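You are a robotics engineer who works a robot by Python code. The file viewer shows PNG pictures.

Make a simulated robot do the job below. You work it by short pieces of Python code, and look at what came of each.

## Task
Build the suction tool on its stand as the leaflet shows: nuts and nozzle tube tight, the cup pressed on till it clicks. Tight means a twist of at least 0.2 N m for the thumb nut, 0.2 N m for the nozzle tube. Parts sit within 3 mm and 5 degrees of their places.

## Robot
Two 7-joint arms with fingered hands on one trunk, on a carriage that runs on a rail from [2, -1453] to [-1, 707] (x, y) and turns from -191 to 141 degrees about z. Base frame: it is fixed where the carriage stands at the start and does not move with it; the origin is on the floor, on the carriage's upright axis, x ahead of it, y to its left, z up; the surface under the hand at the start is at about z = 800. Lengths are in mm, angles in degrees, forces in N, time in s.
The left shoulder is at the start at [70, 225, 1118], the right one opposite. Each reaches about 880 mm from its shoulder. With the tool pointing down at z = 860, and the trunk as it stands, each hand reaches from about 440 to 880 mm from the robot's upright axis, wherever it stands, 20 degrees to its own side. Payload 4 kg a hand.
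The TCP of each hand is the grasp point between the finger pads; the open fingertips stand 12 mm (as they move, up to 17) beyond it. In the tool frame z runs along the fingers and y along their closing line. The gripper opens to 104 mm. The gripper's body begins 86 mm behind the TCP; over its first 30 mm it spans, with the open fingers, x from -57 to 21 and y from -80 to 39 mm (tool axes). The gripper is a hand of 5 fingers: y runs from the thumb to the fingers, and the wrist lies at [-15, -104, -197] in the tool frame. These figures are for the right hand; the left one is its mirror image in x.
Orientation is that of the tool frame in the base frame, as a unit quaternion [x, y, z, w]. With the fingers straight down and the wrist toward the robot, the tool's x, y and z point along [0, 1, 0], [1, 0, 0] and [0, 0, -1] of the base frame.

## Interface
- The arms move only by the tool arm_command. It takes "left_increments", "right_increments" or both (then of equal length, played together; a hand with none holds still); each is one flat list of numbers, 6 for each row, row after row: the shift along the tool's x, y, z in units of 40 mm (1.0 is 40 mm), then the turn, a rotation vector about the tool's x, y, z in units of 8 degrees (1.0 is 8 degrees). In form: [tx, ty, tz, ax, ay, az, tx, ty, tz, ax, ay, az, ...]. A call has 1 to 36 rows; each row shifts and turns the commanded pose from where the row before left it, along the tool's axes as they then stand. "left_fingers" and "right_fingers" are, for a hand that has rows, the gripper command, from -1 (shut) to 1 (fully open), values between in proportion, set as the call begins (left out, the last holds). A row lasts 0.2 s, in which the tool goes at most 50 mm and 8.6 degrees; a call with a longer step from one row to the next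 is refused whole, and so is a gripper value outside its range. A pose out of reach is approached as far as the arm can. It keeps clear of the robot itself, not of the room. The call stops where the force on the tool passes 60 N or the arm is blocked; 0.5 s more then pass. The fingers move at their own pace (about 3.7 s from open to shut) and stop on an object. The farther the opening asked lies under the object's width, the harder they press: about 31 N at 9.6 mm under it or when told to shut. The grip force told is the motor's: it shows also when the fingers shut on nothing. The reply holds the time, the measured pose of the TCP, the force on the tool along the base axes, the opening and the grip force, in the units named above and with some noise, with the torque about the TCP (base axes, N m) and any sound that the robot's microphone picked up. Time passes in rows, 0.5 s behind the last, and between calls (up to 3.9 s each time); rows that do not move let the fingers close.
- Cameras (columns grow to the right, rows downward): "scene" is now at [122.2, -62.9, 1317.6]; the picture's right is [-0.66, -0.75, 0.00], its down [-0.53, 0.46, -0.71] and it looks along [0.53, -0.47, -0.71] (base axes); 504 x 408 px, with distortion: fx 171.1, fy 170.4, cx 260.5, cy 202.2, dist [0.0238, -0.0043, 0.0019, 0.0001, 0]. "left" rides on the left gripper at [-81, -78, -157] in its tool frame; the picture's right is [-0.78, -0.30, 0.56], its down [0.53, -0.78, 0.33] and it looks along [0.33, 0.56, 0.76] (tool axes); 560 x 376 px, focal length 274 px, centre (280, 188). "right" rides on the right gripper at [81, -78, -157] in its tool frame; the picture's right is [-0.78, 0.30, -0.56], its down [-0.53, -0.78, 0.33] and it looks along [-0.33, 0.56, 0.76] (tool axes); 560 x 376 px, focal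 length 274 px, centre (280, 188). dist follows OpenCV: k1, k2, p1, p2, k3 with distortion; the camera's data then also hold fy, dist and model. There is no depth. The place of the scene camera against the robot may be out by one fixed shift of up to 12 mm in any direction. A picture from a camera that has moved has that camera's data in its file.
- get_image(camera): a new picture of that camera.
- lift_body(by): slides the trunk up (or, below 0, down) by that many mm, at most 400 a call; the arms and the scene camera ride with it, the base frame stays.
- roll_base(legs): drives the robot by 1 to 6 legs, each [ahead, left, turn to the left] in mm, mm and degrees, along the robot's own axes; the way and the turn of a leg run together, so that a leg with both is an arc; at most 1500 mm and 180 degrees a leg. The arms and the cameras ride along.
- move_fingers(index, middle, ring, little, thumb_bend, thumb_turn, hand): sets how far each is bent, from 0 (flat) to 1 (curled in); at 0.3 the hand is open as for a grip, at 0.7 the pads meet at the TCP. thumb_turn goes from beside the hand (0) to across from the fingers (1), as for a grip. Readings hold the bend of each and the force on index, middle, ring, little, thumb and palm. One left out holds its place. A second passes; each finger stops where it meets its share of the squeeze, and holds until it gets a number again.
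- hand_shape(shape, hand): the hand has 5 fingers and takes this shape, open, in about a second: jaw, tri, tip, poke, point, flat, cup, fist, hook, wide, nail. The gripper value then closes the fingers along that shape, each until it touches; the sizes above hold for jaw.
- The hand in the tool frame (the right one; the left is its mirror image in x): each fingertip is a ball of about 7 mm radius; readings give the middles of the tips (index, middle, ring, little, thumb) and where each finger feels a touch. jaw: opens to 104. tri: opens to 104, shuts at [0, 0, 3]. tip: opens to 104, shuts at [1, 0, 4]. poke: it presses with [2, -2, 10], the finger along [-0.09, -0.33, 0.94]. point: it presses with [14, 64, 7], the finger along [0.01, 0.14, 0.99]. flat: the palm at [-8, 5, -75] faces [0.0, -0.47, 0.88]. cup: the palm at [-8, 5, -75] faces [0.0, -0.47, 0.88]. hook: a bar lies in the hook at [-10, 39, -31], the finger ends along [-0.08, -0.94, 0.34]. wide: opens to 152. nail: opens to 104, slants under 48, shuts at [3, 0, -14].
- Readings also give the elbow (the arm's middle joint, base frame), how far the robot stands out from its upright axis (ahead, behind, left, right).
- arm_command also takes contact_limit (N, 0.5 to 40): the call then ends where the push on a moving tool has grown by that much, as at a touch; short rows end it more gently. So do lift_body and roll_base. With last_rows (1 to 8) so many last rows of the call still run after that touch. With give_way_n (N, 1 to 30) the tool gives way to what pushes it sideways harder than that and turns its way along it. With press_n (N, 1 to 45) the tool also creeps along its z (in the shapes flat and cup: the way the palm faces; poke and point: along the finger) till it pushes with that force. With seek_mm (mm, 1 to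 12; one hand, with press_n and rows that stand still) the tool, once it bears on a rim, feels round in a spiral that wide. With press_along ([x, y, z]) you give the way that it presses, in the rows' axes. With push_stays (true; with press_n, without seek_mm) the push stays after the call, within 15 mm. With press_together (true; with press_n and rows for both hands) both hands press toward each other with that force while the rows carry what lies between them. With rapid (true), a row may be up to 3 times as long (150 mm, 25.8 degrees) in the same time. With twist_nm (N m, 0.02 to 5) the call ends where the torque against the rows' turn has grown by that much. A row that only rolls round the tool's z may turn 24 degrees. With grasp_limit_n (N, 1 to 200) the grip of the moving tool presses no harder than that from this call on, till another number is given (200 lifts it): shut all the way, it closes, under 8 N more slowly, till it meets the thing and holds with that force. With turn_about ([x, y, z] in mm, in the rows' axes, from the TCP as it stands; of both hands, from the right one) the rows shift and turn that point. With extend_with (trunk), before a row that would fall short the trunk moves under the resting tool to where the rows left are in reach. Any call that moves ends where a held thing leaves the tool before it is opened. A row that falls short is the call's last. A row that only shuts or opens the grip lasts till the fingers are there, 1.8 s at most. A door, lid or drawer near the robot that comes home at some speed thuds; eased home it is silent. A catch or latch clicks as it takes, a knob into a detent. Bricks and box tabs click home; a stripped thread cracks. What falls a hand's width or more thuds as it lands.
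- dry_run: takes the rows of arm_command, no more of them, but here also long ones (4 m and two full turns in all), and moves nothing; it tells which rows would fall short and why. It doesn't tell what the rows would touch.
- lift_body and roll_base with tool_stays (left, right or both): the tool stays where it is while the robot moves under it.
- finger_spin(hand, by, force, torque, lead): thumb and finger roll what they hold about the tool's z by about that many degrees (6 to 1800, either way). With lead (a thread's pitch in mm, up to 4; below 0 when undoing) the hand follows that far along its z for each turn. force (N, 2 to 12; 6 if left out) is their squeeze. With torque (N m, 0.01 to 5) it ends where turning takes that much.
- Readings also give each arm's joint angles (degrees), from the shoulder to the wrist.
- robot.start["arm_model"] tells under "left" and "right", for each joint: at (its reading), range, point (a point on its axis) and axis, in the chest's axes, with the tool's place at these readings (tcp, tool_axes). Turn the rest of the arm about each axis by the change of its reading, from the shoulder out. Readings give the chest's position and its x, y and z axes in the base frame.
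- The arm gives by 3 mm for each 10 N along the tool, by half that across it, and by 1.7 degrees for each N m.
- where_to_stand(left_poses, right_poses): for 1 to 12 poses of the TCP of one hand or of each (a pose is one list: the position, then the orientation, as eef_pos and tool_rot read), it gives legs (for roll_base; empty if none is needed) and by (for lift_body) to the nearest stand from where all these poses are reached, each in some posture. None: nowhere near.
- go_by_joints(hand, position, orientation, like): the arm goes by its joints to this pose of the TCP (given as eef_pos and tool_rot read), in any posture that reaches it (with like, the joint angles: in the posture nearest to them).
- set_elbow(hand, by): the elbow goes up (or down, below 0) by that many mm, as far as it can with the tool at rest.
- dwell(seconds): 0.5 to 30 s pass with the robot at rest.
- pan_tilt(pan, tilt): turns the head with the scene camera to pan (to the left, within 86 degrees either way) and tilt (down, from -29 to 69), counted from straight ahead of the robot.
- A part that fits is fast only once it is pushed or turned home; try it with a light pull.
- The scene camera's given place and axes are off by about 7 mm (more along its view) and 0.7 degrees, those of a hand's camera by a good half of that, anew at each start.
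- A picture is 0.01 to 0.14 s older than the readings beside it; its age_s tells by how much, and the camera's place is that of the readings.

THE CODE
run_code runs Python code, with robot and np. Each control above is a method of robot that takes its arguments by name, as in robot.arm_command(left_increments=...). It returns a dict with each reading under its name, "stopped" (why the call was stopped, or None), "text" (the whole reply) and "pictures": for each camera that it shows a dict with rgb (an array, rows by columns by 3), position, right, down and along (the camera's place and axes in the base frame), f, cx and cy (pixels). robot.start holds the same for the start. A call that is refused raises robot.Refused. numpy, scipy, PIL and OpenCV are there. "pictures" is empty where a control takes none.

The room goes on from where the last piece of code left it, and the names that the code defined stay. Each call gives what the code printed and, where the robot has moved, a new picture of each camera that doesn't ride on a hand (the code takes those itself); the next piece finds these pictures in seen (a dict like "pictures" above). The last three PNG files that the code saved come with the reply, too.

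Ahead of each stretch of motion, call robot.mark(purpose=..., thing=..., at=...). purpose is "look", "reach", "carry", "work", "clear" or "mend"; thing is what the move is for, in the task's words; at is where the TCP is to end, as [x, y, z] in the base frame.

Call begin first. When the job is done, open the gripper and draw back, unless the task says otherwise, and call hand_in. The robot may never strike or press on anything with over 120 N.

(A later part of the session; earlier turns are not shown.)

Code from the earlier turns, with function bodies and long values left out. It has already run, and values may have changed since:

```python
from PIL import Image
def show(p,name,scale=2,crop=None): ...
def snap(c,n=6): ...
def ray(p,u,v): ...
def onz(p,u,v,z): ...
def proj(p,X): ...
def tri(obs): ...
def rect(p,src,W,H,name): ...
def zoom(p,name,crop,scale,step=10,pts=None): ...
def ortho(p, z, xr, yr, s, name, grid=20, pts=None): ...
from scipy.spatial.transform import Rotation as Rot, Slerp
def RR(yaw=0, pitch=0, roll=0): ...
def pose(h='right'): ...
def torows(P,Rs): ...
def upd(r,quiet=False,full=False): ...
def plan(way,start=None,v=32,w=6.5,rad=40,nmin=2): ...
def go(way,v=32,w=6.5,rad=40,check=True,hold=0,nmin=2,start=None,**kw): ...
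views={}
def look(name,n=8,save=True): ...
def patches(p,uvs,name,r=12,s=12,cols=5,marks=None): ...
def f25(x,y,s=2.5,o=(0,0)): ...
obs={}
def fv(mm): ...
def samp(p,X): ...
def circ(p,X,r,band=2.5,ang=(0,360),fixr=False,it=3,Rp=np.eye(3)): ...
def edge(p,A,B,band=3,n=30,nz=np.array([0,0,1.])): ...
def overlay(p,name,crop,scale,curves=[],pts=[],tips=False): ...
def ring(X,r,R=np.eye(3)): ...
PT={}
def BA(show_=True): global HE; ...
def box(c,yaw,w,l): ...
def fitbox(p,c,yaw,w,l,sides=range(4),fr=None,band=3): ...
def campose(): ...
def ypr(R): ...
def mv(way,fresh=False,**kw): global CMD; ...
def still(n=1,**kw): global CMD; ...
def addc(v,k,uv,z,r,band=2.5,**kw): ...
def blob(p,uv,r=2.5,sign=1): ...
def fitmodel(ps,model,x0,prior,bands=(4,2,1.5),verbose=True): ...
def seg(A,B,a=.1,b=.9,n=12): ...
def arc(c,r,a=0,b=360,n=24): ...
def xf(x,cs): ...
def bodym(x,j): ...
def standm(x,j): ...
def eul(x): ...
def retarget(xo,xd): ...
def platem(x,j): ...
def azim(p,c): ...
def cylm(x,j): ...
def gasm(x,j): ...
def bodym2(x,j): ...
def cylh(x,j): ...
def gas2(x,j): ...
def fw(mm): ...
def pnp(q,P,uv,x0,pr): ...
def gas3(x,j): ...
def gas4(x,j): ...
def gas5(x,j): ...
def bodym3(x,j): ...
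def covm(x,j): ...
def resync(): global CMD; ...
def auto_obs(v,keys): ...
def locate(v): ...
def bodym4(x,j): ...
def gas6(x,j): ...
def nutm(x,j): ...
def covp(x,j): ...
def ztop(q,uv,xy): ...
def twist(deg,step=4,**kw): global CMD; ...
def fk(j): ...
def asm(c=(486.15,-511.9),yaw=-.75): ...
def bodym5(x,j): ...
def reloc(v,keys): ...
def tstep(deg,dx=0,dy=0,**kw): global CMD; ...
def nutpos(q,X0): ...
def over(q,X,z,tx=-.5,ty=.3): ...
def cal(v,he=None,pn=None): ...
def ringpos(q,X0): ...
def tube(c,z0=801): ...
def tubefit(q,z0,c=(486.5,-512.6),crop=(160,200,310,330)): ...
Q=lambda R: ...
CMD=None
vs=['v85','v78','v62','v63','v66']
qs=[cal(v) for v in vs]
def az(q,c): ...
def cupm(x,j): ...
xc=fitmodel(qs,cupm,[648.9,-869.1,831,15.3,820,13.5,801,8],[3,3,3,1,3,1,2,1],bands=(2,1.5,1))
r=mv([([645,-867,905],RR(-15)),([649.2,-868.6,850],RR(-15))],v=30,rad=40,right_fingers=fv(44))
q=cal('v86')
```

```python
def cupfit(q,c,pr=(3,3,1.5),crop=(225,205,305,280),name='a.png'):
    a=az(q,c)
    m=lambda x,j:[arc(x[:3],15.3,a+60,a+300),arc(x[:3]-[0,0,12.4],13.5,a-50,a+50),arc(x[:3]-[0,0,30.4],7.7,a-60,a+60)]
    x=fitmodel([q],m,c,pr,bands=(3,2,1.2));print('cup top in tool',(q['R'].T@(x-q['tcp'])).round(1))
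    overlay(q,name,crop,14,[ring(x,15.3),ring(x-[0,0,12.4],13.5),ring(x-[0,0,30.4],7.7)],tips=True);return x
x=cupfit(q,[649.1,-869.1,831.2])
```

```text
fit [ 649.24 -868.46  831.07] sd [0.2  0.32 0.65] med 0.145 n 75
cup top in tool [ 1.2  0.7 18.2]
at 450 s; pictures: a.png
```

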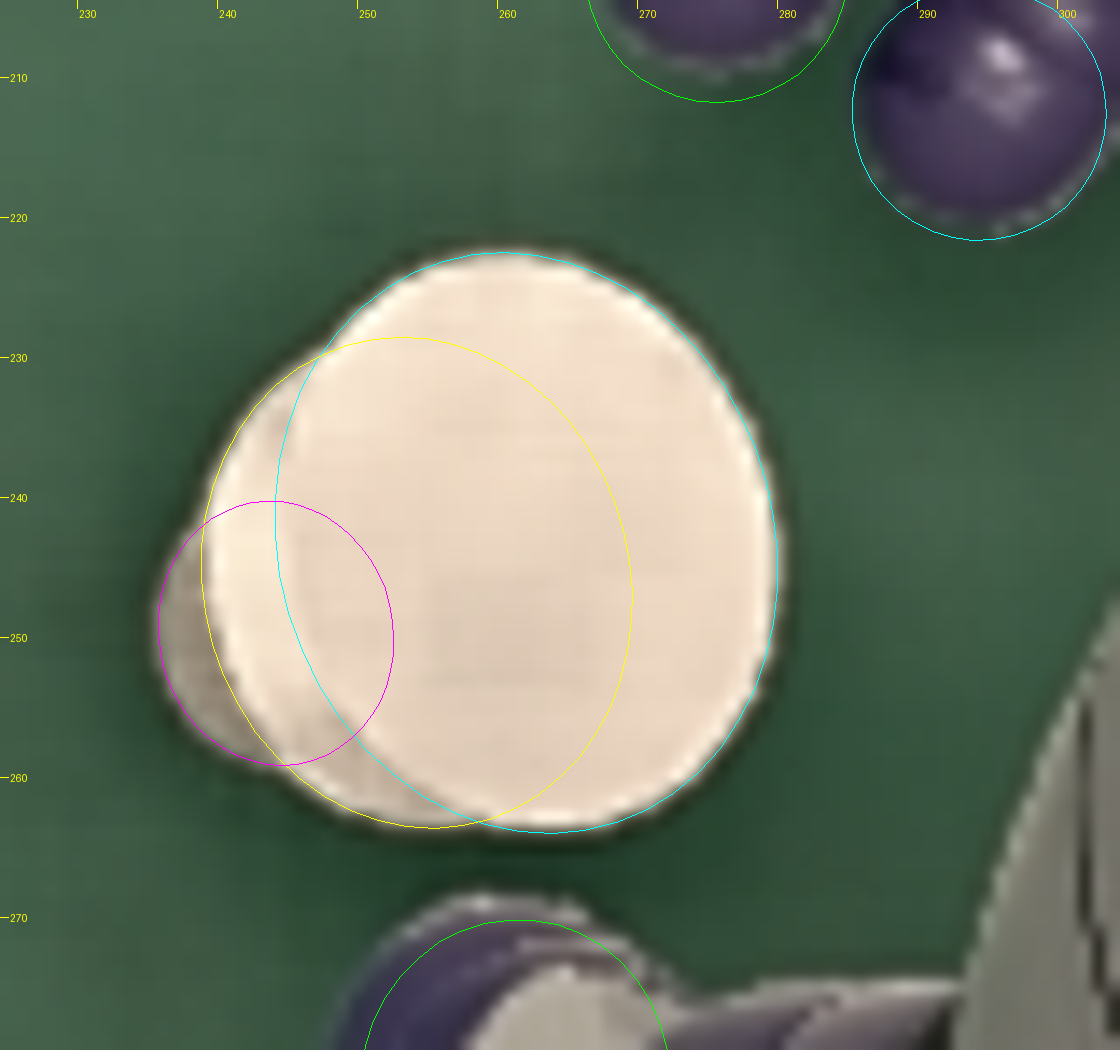

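```python
t=(CMD[0]+q['R']@[1.1,0.1,21.4],CMD[1])
r=mv([t],v=5,right_fingers=fv(38),contact_limit=2.5)
p=look('v87',save=False);q=cal('v87');print(q['tcp'])
x=cupfit(q,[649.2,-868.6,831.1],crop=(235,195,315,285))
```

```text
time_s: 452.0 | eef_pos: [648.9, -868.1, 826.0] | ft_force: [1.0, -0.1, -0.5] | wrist_torque: [0.0, 0.03, 0.01] | opening: 38.2 | grip_force: 0.2 | bend: [0.55, 0.55, 0.95, 0.96, 0.55, 1.0] | finger forces: [0.0, 0.1, 0.0, 0.1, 0.0, 0.1] | fingertips: [[9.1, 26.0, 3.6], [-8.9, 26.5, 3.8], [-24.4, -7.6, -56.7], [-36.6, -8.8, -62.1], [-0.5, -27.1, 3.3]] | joint angles: [39.1, 46.2, -21.9, 52.4, 48.6, -51.4, 1.6] | right joints allow a turn about the tool's z of: [80.0, -30.0] | yaw,pitch,roll [-14.7   -0.13   0.39] | stopped None
   rows 7 err [-0.7 -0.7 -2.6]
[ 648.27845409 -867.76326746  827.64379517]
fit [ 649.51 -869.04  831.42] sd [0.18 0.3  0.53] med 0.125 n 75
cup top in tool [-0.9  1.5 -3.8]
at 452 s; pictures: scene, a.png
```

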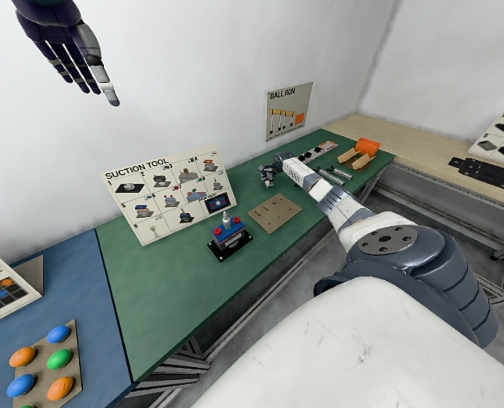

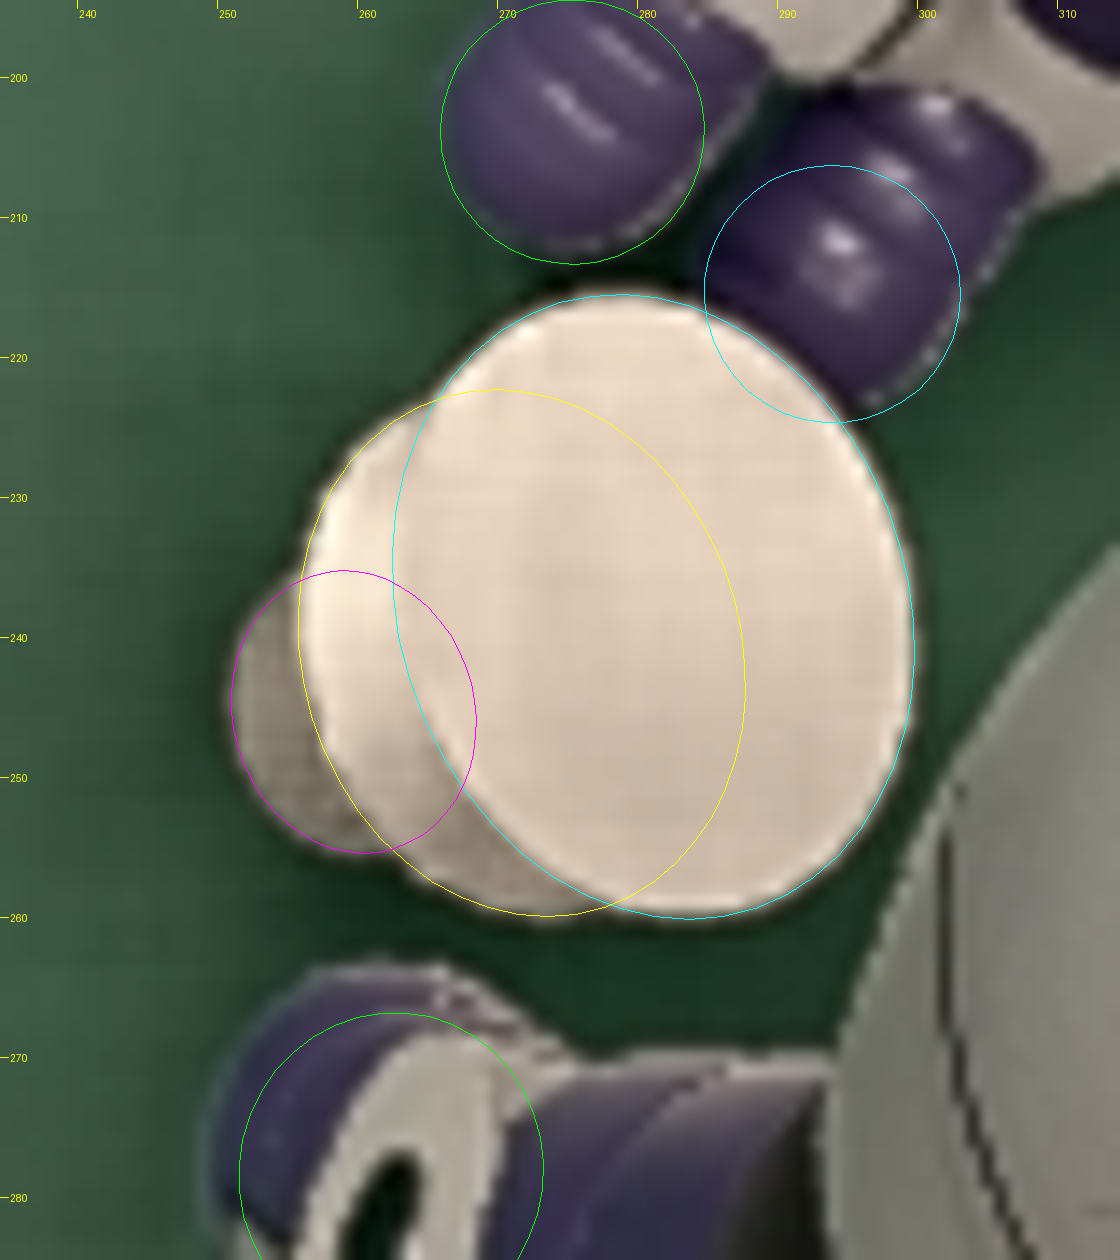

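```python
t=(CMD[0]+q['R']@[-.6,.7,0],CMD[1])
r=mv([t],nmin=1,hold=5,right_fingers=fv(10),grasp_limit_n=14)
p=look('v88',save=False);q=cal('v88');print(q['tcp'])
x=cupfit(q,[649.2,-868.8,831.3],crop=(235,195,315,285))
```

```text
time_s: 454.1 | eef_pos: [650.0, -868.2, 828.3] | ft_force: [-0.2, 0.2, -0.5] | mean force: [-0.14, -0.04, -0.15] | wrist_torque: [0.0, -0.01, -0.01] | opening: 19.5 | grip_force: 14.0 | bend: [0.64, 0.64, 1.0, 1.0, 0.63, 1.0] | finger forces: [4.4, 6.3, 0.0, 0.0, 11.4, 0.1] | fingertips: [[9.2, 15.4, 3.1], [-9.6, 16.0, 3.4], [-25.2, -4.9, -66.0], [-36.5, -6.3, -71.4], [-0.4, -15.0, 2.4]] | touch: [[6.5, 12.9, 0.5], [-8.2, 11.8, 3.8], -, -, [-0.4, -11.6, 0.8]] | joint angles: [39.4, 46.1, -22.0, 52.0, 48.6, -51.4, 1.4] | right joints allow a turn about the tool's z of: [80.0, -30.0] | yaw,pitch,roll [-14.7   -0.13   0.39] | stopped None
   rows 7 err [-0.1  0.  -0.3]
[ 648.57630855 -869.22280881  826.83496976]
fit [ 649.27 -869.27  833.11] sd [0.23 0.42 0.74] med 0.23 n 66
cup top in tool [ 0.2  0.7 -6.3]
at 454 s; pictures: scene, a.png
```

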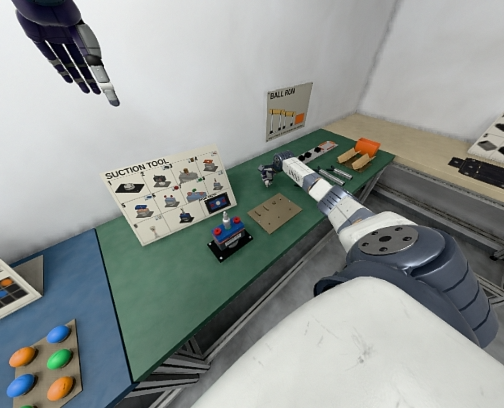

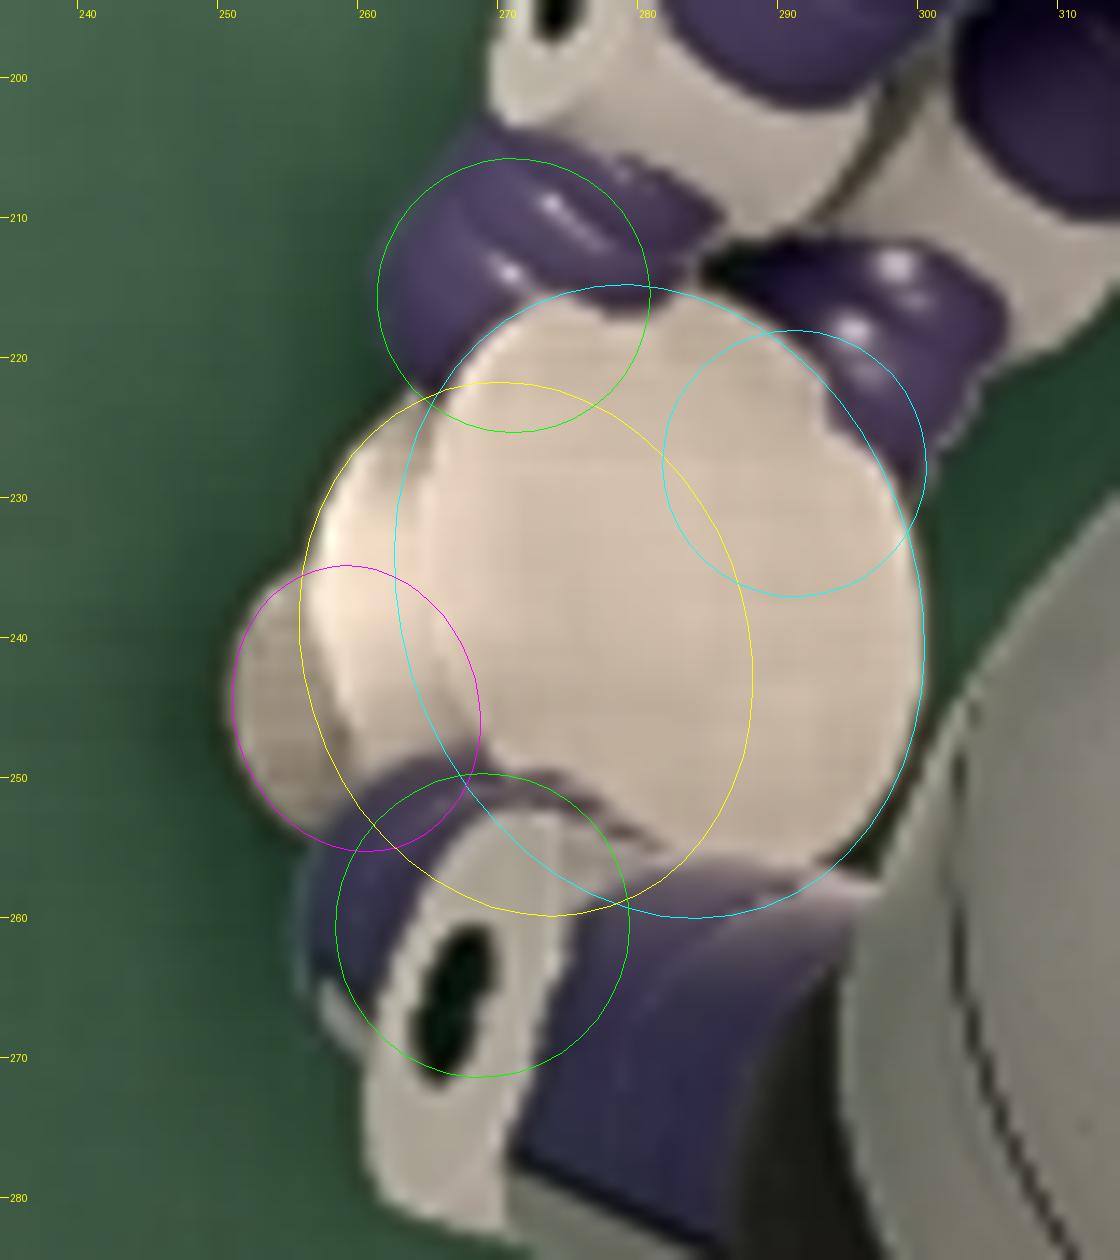

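```python
robot.mark(purpose='carry',thing='cup',at=[486,-511.7,1023])
r=mv([([648,-866,900],RR(-15)),([540,-640,1045],RR(-5)),([487,-516,1045],RR(0)),([485.8,-511.6,1023],RR(0))],v=30,rad=50)
p=look('v89')
q=reloc('v89',['s1','s3','s4','l1','l2','l3']);print(q['tcp'],ypr(q['R']))
for k,uv in obs['v89'].items(): print(k,np.round(uv,1),np.round(proj(q,PT[k])[0]-uv,2))
x=cupfit(q,q['tcp']+q['R']@[-.4,1.2,-4.6],pr=(2,2,.5),crop=(205,205,305,285))
```

```text
time_s: 458.6 | eef_pos: [487.7, -510.3, 1020.8] | ft_force: [0.0, 0.6, -0.6] | wrist_torque: [0.02, -0.02, 0.01] | opening: 18.9 | grip_force: 14.7 | bend: [0.65, 0.64, 1.0, 1.0, 0.63, 1.0] | finger forces: [4.6, 6.3, 0.1, 0.0, 11.3, 0.0] | fingertips: [[7.9, 14.1, 3.4], [-9.6, 16.0, 3.4], [-25.2, -3.8, -66.3], [-36.5, -6.3, -71.4], [-0.6, -15.4, 2.8]] | touch: [[6.1, 13.0, -0.2], [-7.6, 12.8, 4.7], -, -, [-1.4, -12.3, 0.5]] | joint angles: [40.7, 45.0, -32.2, 130.9, 40.2, -102.6, 50.3] | right joints allow a turn about the tool's z of: [100.0, -230.0] | yaw,pitch,roll [-0.16  0.08  0.24] | stopped None
   rows 20 err [ 1.9  1.3 -2.2]
locate [ 0.23 -0.01 -0.74  0.01  0.02  0.02] 0.24
locate [ 0.23 -0.01 -0.74  0.01  0.02  0.02] 0.24
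[ 486.39019055 -510.92860608 1021.79076942] [-0.11  0.2   0.04]
s1 [154.2 218.6] [-0.15 -0.04]
s3 [114.1 279.8] [ 0.12 -0.01]
s4 [222.7 326.1] [ 0.07 -0.24]
l1 [272.  146.1] [-0.02  0.09]
l2 [249.6 169.7] [-0.    0.03]
l3 [270.1 166.1] [-0.15  0.22]
fit [ 487.58 -511.8  1026.71] sd [0.28 0.31 0.6 ] med 0.315 n 65
cup top in tool [-0.9  1.2 -4.9]
at 459 s; pictures: scene, v.png, a.png
```

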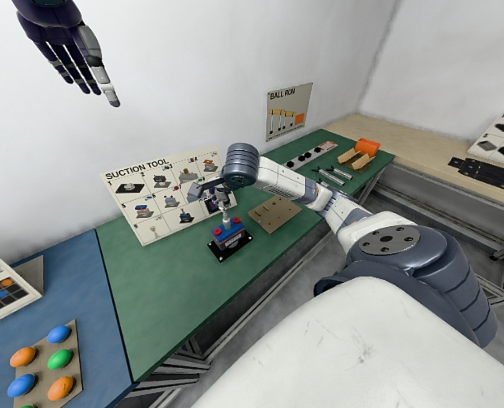

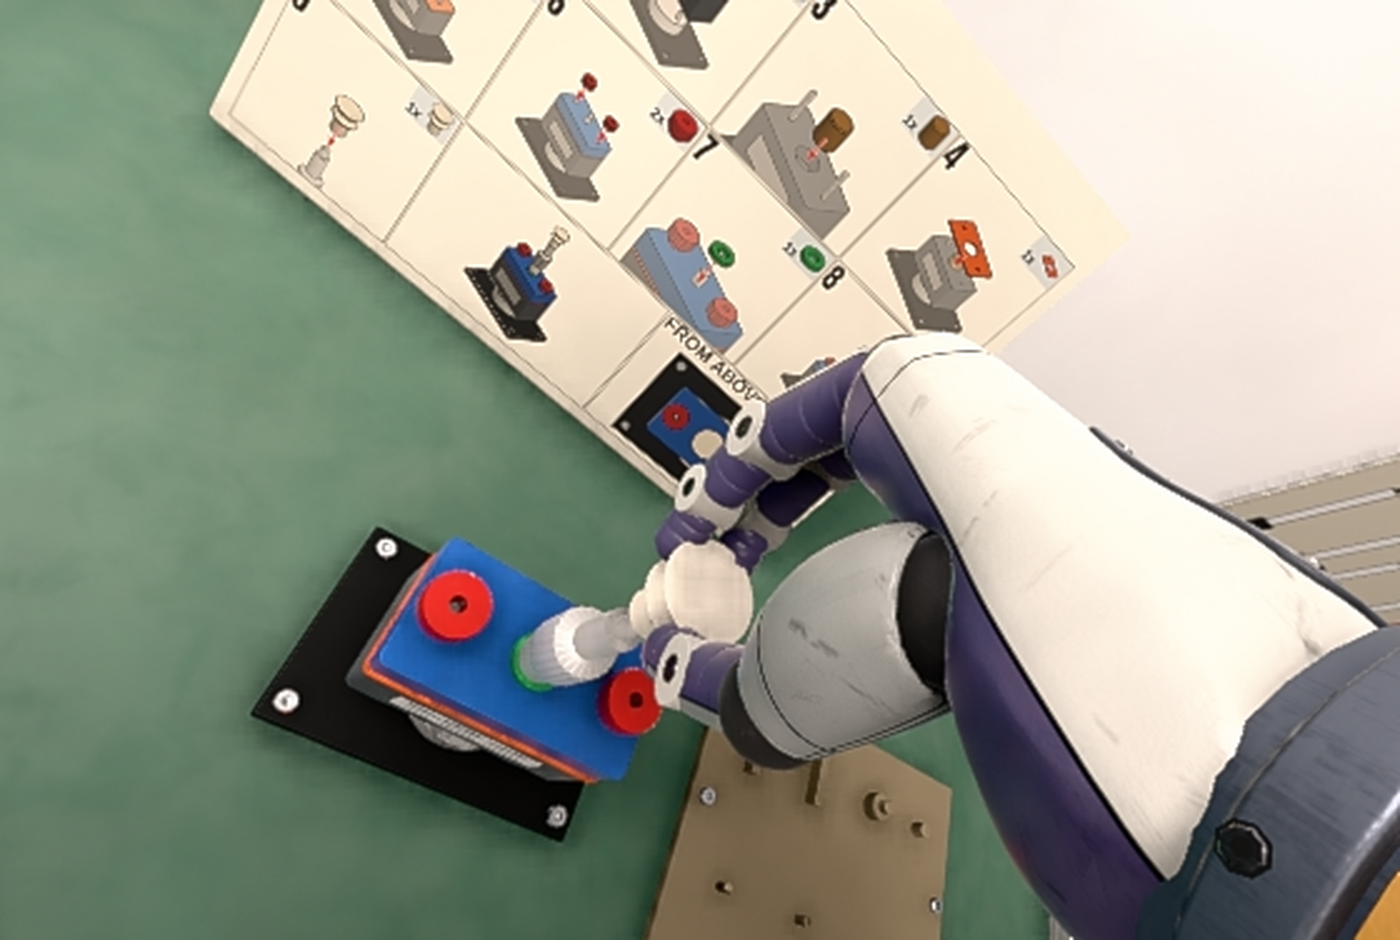

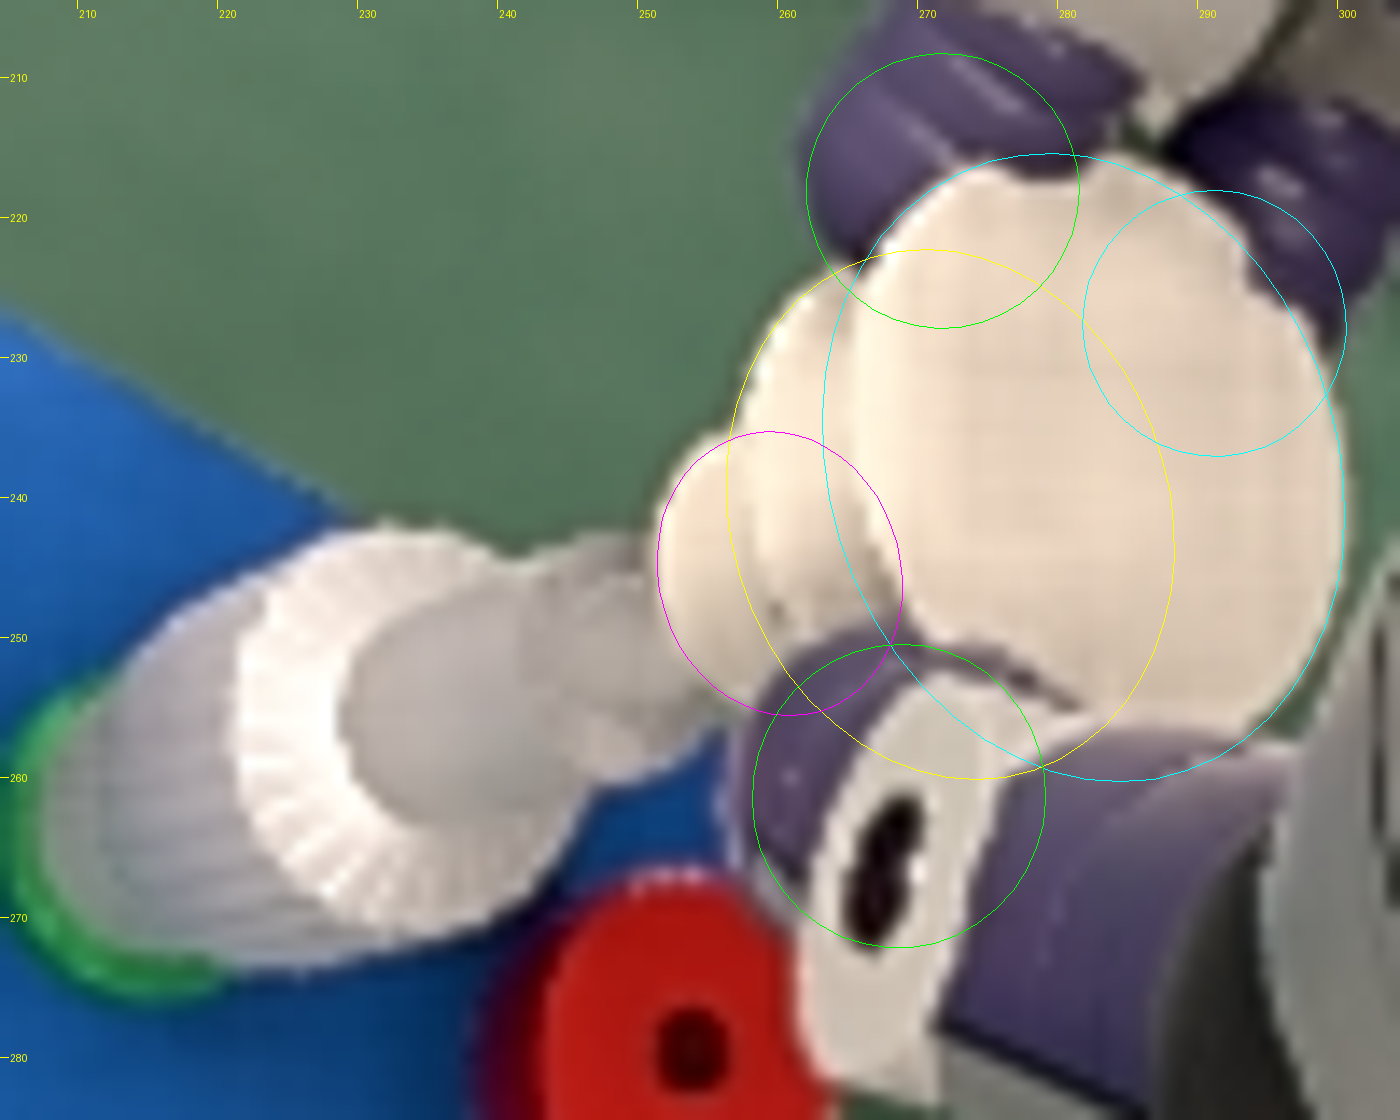

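```python
n1=nutpos(q,(487,-471));n2=nutpos(q,(486,-553));print((n1+n2)/2)
c0=CMD[0].copy()
r=mv([(c0+[-1.2,-.3,-4],RR(0)),(c0+[-1.2,-.3,-19],RR(0))],v=2,rad=1,contact_limit=3)
p=look('v90',save=False)
q=reloc('v90',['s1','s3','s4','l1','l2','l3']);print(q['tcp'],ypr(q['R']))
x=cupfit(q,q['tcp']+q['R']@[-.9,1.2,-4.9],pr=(2,2,.5),crop=(205,205,305,285))
n1=nutpos(q,(487,-471))
```

```text
nut [ 487.  -471.2  917.7] tool [ 39.7   0.2 104.1]
nut [ 485.4 -553.2  917.7] tool [-42.4  -1.3 104.1]
[ 486.18920388 -512.19574568  917.70000777]
time_s: 461.3 | eef_pos: [484.5, -512.2, 1008.7] | ft_force: [-0.2, 0.2, 0.2] | wrist_torque: [0.01, 0.05, -0.02] | opening: 19.2 | grip_force: 14.5 | bend: [0.65, 0.64, 1.0, 1.0, 0.63, 1.0] | finger forces: [5.2, 6.7, 0.0, 0.0, 11.5, 0.0] | fingertips: [[8.9, 13.9, 3.5], [-9.6, 16.0, 3.4], [-25.2, -3.8, -66.3], [-36.5, -6.3, -71.4], [-0.6, -15.4, 2.8]] | touch: [[5.3, 12.4, 0.3], [-8.1, 12.3, 3.7], -, -, [-1.1, -11.6, 0.5]] | joint angles: [38.5, 45.7, -32.5, 131.0, 38.9, -100.5, 50.3] | right joints allow a turn about the tool's z of: [100.0, -230.0] | stopped in row 11 (right hand): the force on the tool changed by as much as was asked; the commanded pose now lies on the row's line, as far along as the tool got | yaw,pitch,roll [-0.16  0.08  0.24] | stopped stopped in row 11 (right hand): the force on the tool changed by as much as was asked; the commanded pose now lies on the row's line, as far along as the tool got
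   rows 12 err [-0.1 -0.3  4.7]
locate [ 0.06 -1.4   0.38 -0.05 -0.02 -0.03] 0.27
locate [ 0.07 -1.4   0.38 -0.05 -0.02 -0.03] 0.27
[ 485.71745142 -512.40780653 1008.05210223] [-0.09  0.23  0.03]
fit [ 486.69 -513.13 1013.05] sd [0.22 0.26 0.46] med 0.44 n 66
cup top in tool [-0.7  1.  -5. ]
nut [ 487.  -471.2  917.7] tool [41.2  0.8 90.4]
at 461 s; pictures: scene, a.png
```

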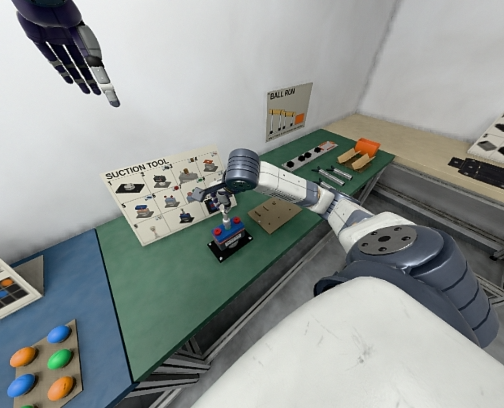

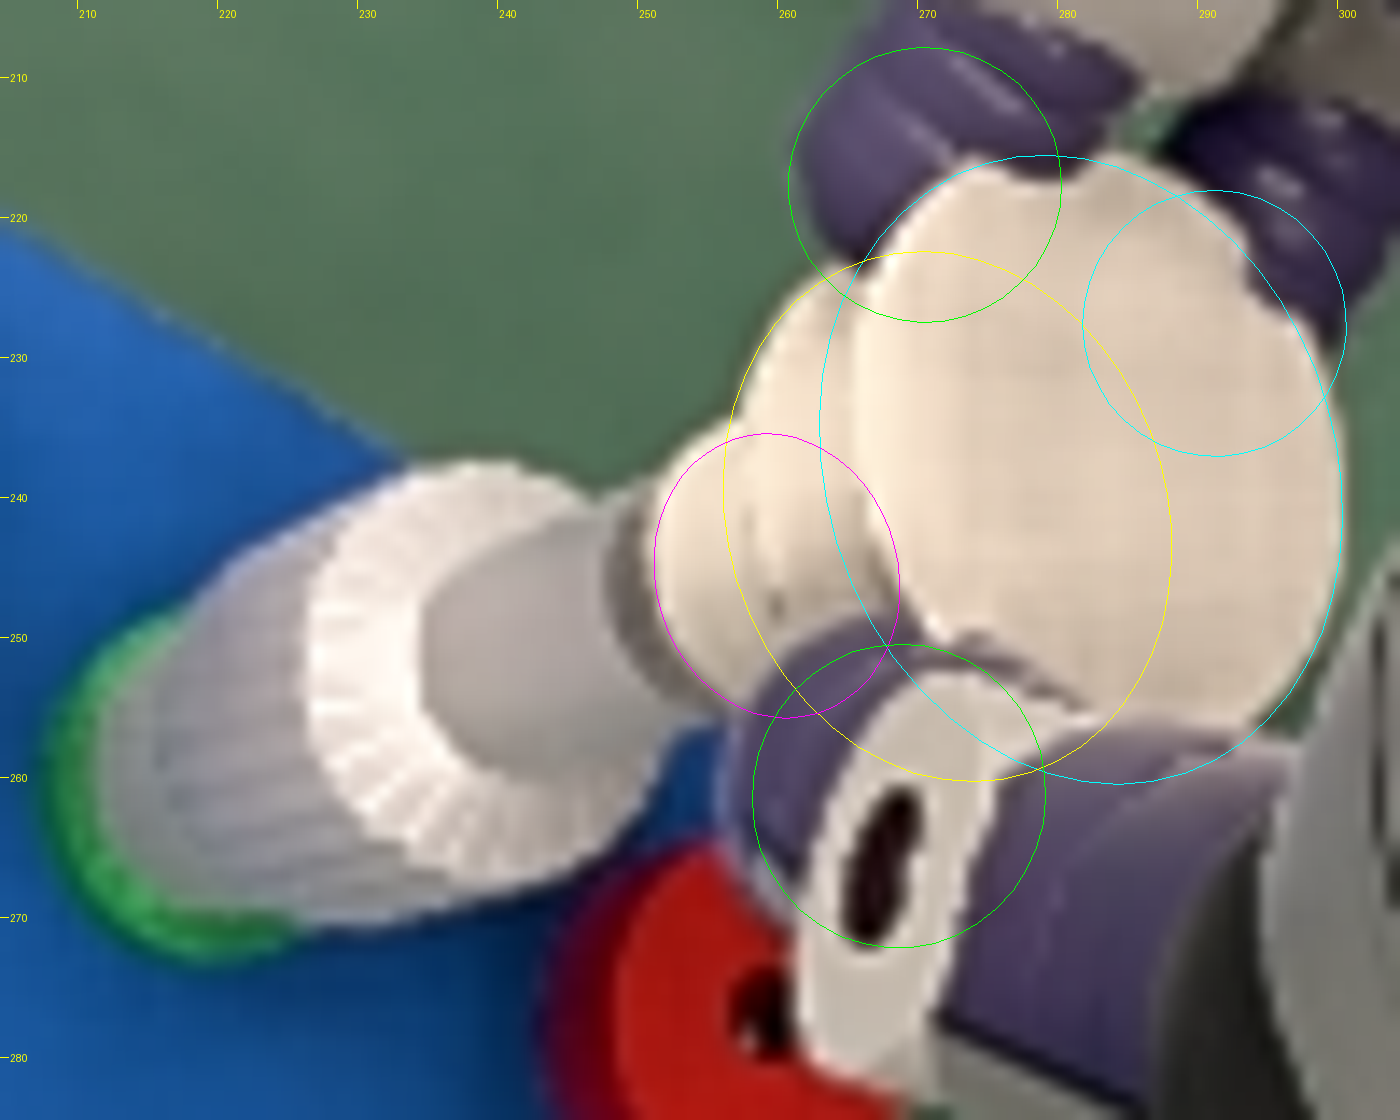

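```python
robot.mark(purpose='work',thing='cup',at=[484.6,-512,1003])
r=upd(robot.arm_command(right_increments=[0.]*12+[0,0,1/40,0,0,0]*8,right_fingers=fv(6),grasp_limit_n=26,contact_limit=15));CMD=None
p=look('v91',save=False)
q=reloc('v91',['s1','s3','s4','l1','l2','l3']);print(q['tcp'],ypr(q['R']))
x=cupfit(q,q['tcp']+q['R']@[-.9,1.2,-5.5],pr=(2,2,1),crop=(205,205,305,285))
n1=nutpos(q,(487,-471))
```

```text
time_s: 463.6 | eef_pos: [484.8, -511.2, 1004.7] | ft_force: [0.2, 0.1, 10.0] | wrist_torque: [-0.01, -0.01, 0.03] | opening: 16.4 | grip_force: 26.1 | bend: [0.66, 0.64, 1.0, 1.0, 0.63, 1.0] | finger forces: [12.7, 15.6, 0.0, 0.0, 27.0, 0.1] | fingertips: [[7.5, 13.8, 3.0], [-10.2, 15.1, 4.4], [-25.2, -3.8, -66.3], [-36.5, -6.3, -71.4], [-1.4, -14.3, 2.3]] | touch: [[4.7, 13.4, 0.1], [-9.1, 12.1, 3.9], -, -, [-1.6, -12.4, 1.5]] | joint angles: [37.8, 45.9, -32.6, 131.1, 38.1, -99.8, 50.4] | right joints allow a turn about the tool's z of: [100.0, -230.0] | yaw,pitch,roll [-0.16  0.57  0.24] | stopped None
locate [ 0.1  -0.17 -0.07 -0.03  0.01  0.08] 0.27
locate [ 0.1  -0.17 -0.07 -0.03  0.01  0.08] 0.27
[ 485.67489687 -512.45889214 1006.41246251] [-0.19  0.51  0.13]
fit [ 485.87 -511.7  1014.71] sd [0.3  0.34 0.64] med 0.175 n 60
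cup top in tool [ 0.8  0.3 -8.3]
nut [ 487.3 -471.4  917.7] tool [40.8  0.7 88.8]
at 464 s; pictures: scene, a.png
```

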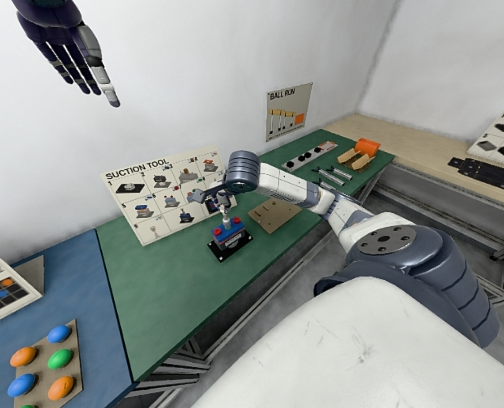

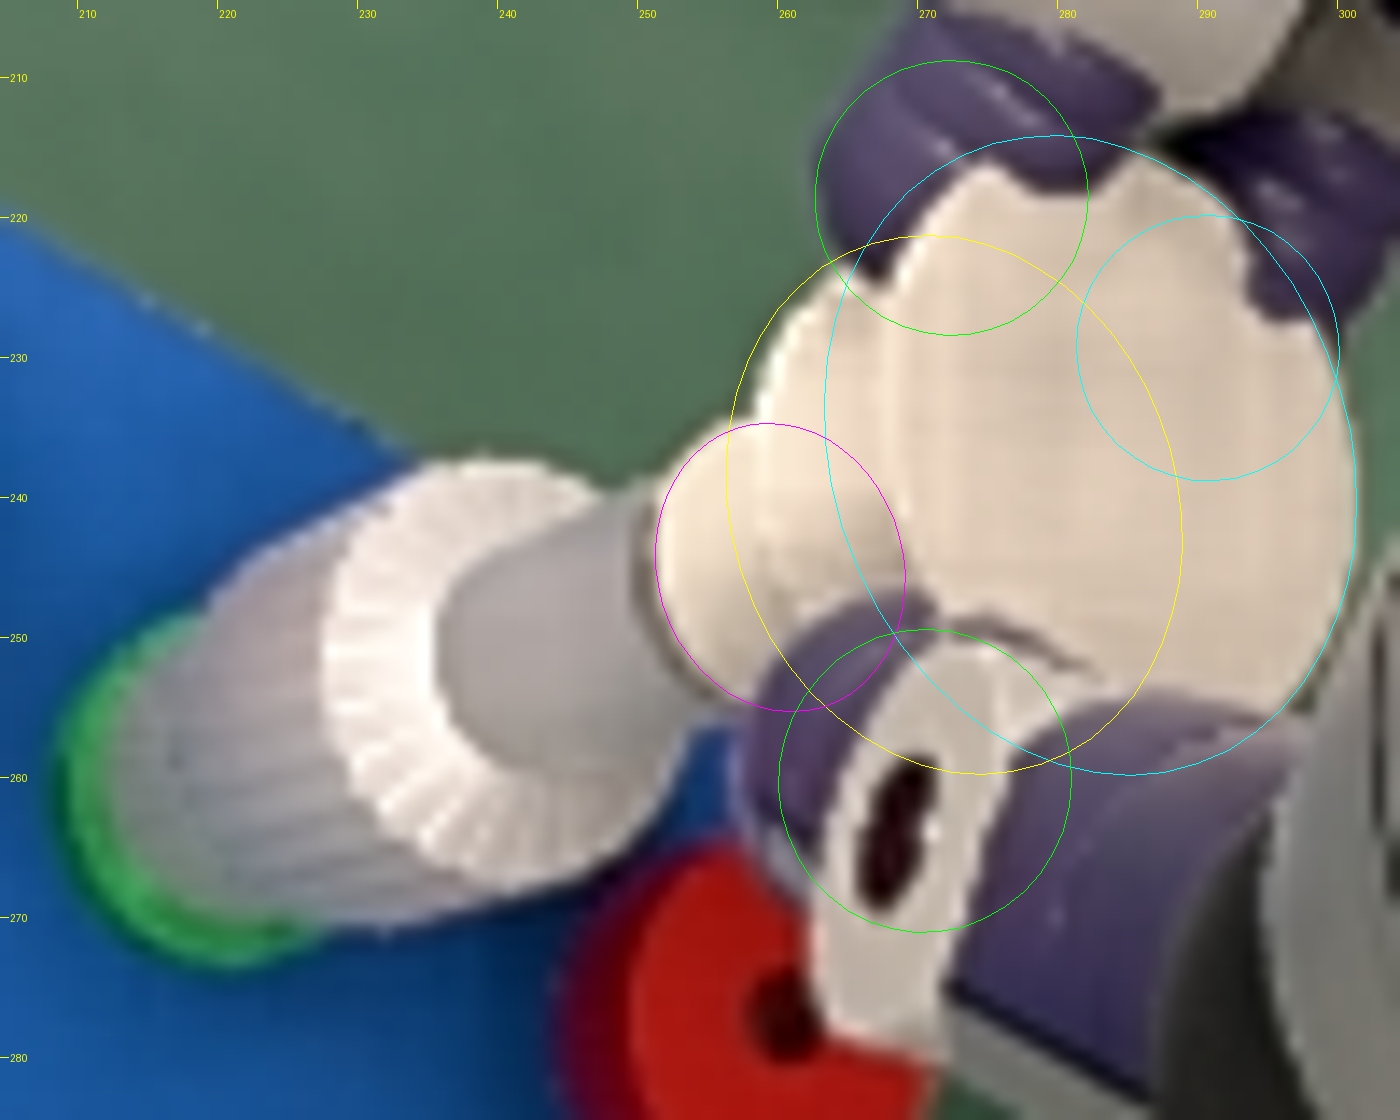

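```python
ims=[]
for v in ['v87','v89','v90','v91']:
    im=views[v]['rgb'][208:268,240:308].astype(float)
    im=np.clip((im-110)*255/145,0,255).astype(np.uint8)
    ims.append(np.array(Image.fromarray(im).resize((68*10,60*10),Image.BICUBIC)))
Image.fromarray(np.vstack([np.hstack(ims[:2]),np.hstack(ims[2:])])).save('a.png')
ps=snap('scene',12)
overlay(ps,'s.png',(200,185,255,255),16,[])
```

```text
at 464 s; pictures: a.png, s.png
```

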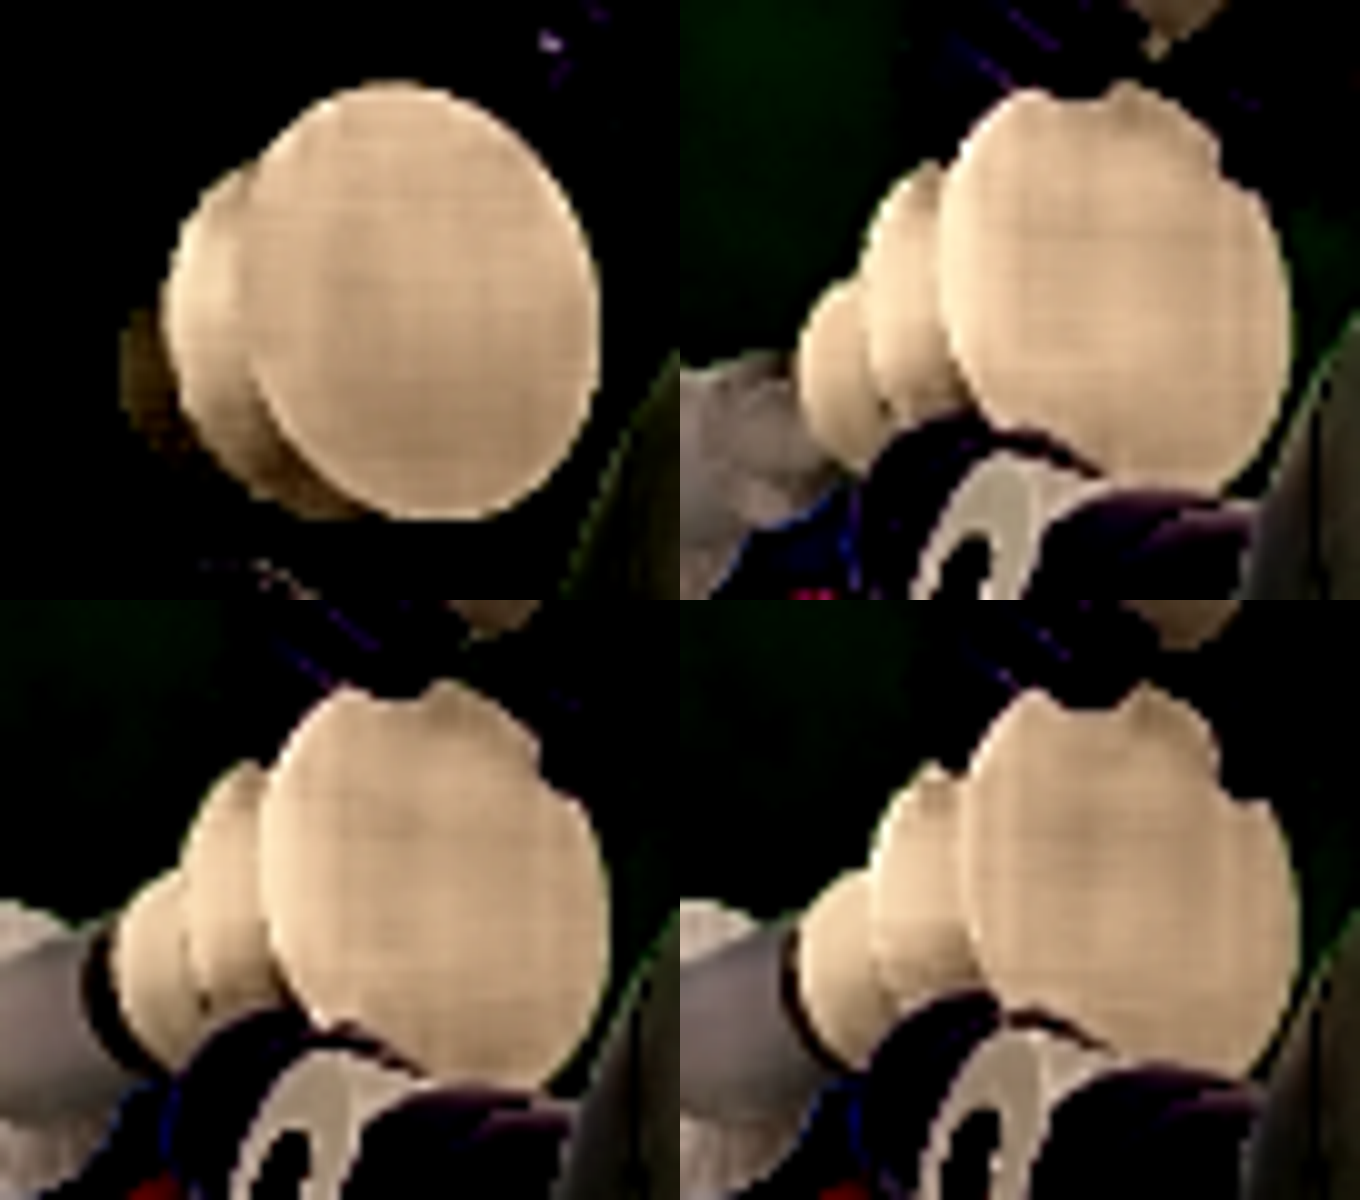

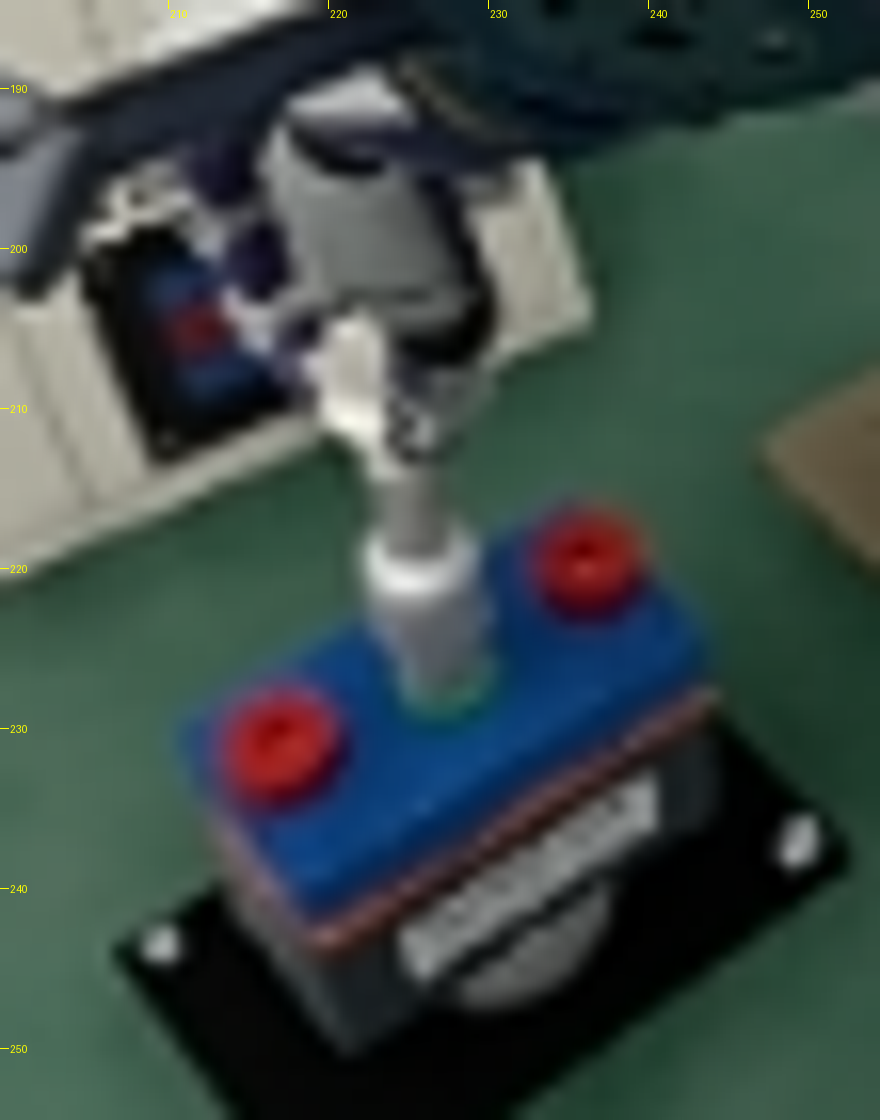

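```python
def cupR(x): return Rot.from_rotvec([-x[4],x[3],0],degrees=True).as_matrix()   # x[3]: lean toward +x, x[4]: toward +y
def cupfit2(q,foot,pr=(2,2,2,8,8),t0=(0,0),crop=(235,205,310,275),name='a.png',free=False):
    a=az(q,foot)
    def A(x,h,r,a0,a1,n=14): return x[:3]+arc([0,0,h],r,a+a0,a+a1,n)@cupR(x).T
    if free: m=lambda x,j:[A(x,30.4,15.2,0,350,48),A(x,18,13.4,-55,55),A(x,0,7.7,-70,70)]
    else: m=lambda x,j:[A(x,30.4,15.2,-70,25,20),A(x,30.4,15.2,105,180),A(x,30.4,15.2,225,255,6),A(x,18,13.4,-55,20),A(x,0,7.7,-70,55)]
    x=fitmodel([q],m,[*foot,*t0],pr,bands=(3,2,1.2,1));print('foot in tool',(q['R'].T@(x[:3]-q['tcp'])).round(1))
    overlay(q,name,crop,14,[A(x,30.4,15.2,0,360,50),A(x,18,13.4,0,360,50),A(x,0,7.7,0,360,50),ring([486.25,-512.15,978.3],7.15)]);return x
cupfit2(cal('v87'),[649.5,-869,801],free=True)
cupfit2(cal('v88'),[649.5,-869,801])
cupfit2(cal('v89'),[487.5,-511.8,996.3],t0=(2,-2))
cupfit2(cal('v90'),[486.5,-512.5,982.6],t0=(2,-2),name='b.png')
cupfit2(cal('v91'),[486.5,-512.5,981],t0=(3,-4))
```

```text
fit [ 649.25 -868.6   801.61    0.28   -0.39] sd [0.23 0.34 0.49 0.36 0.39] med 0.1 n 81
foot in tool [-0.7  1.1 26. ]
fit [ 649.47 -869.3   801.77    2.3    -2.44] sd [0.27 0.37 0.57 0.5  0.32] med 0.12 n 69
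foot in tool [ 0.   0.9 25.1]
fit [ 487.38 -511.45  996.21    2.86   -1.69] sd [0.31 0.34 0.57 0.47 0.36] med 0.125 n 70
foot in tool [-0.5  0.9 25.6]
fit [ 486.81 -512.37  982.63    2.57   -2.67] sd [0.31 0.32 0.55 0.43 0.34] med 0.095 n 70
foot in tool [ 0.   1.  25.4]
fit [ 486.76 -512.28  981.54    3.3    -4.06] sd [0.31 0.35 0.58 0.44 0.36] med 0.125 n 69
foot in tool [ 0.1  0.9 24.9]
at 464 s; pictures: b.png, a.png
```

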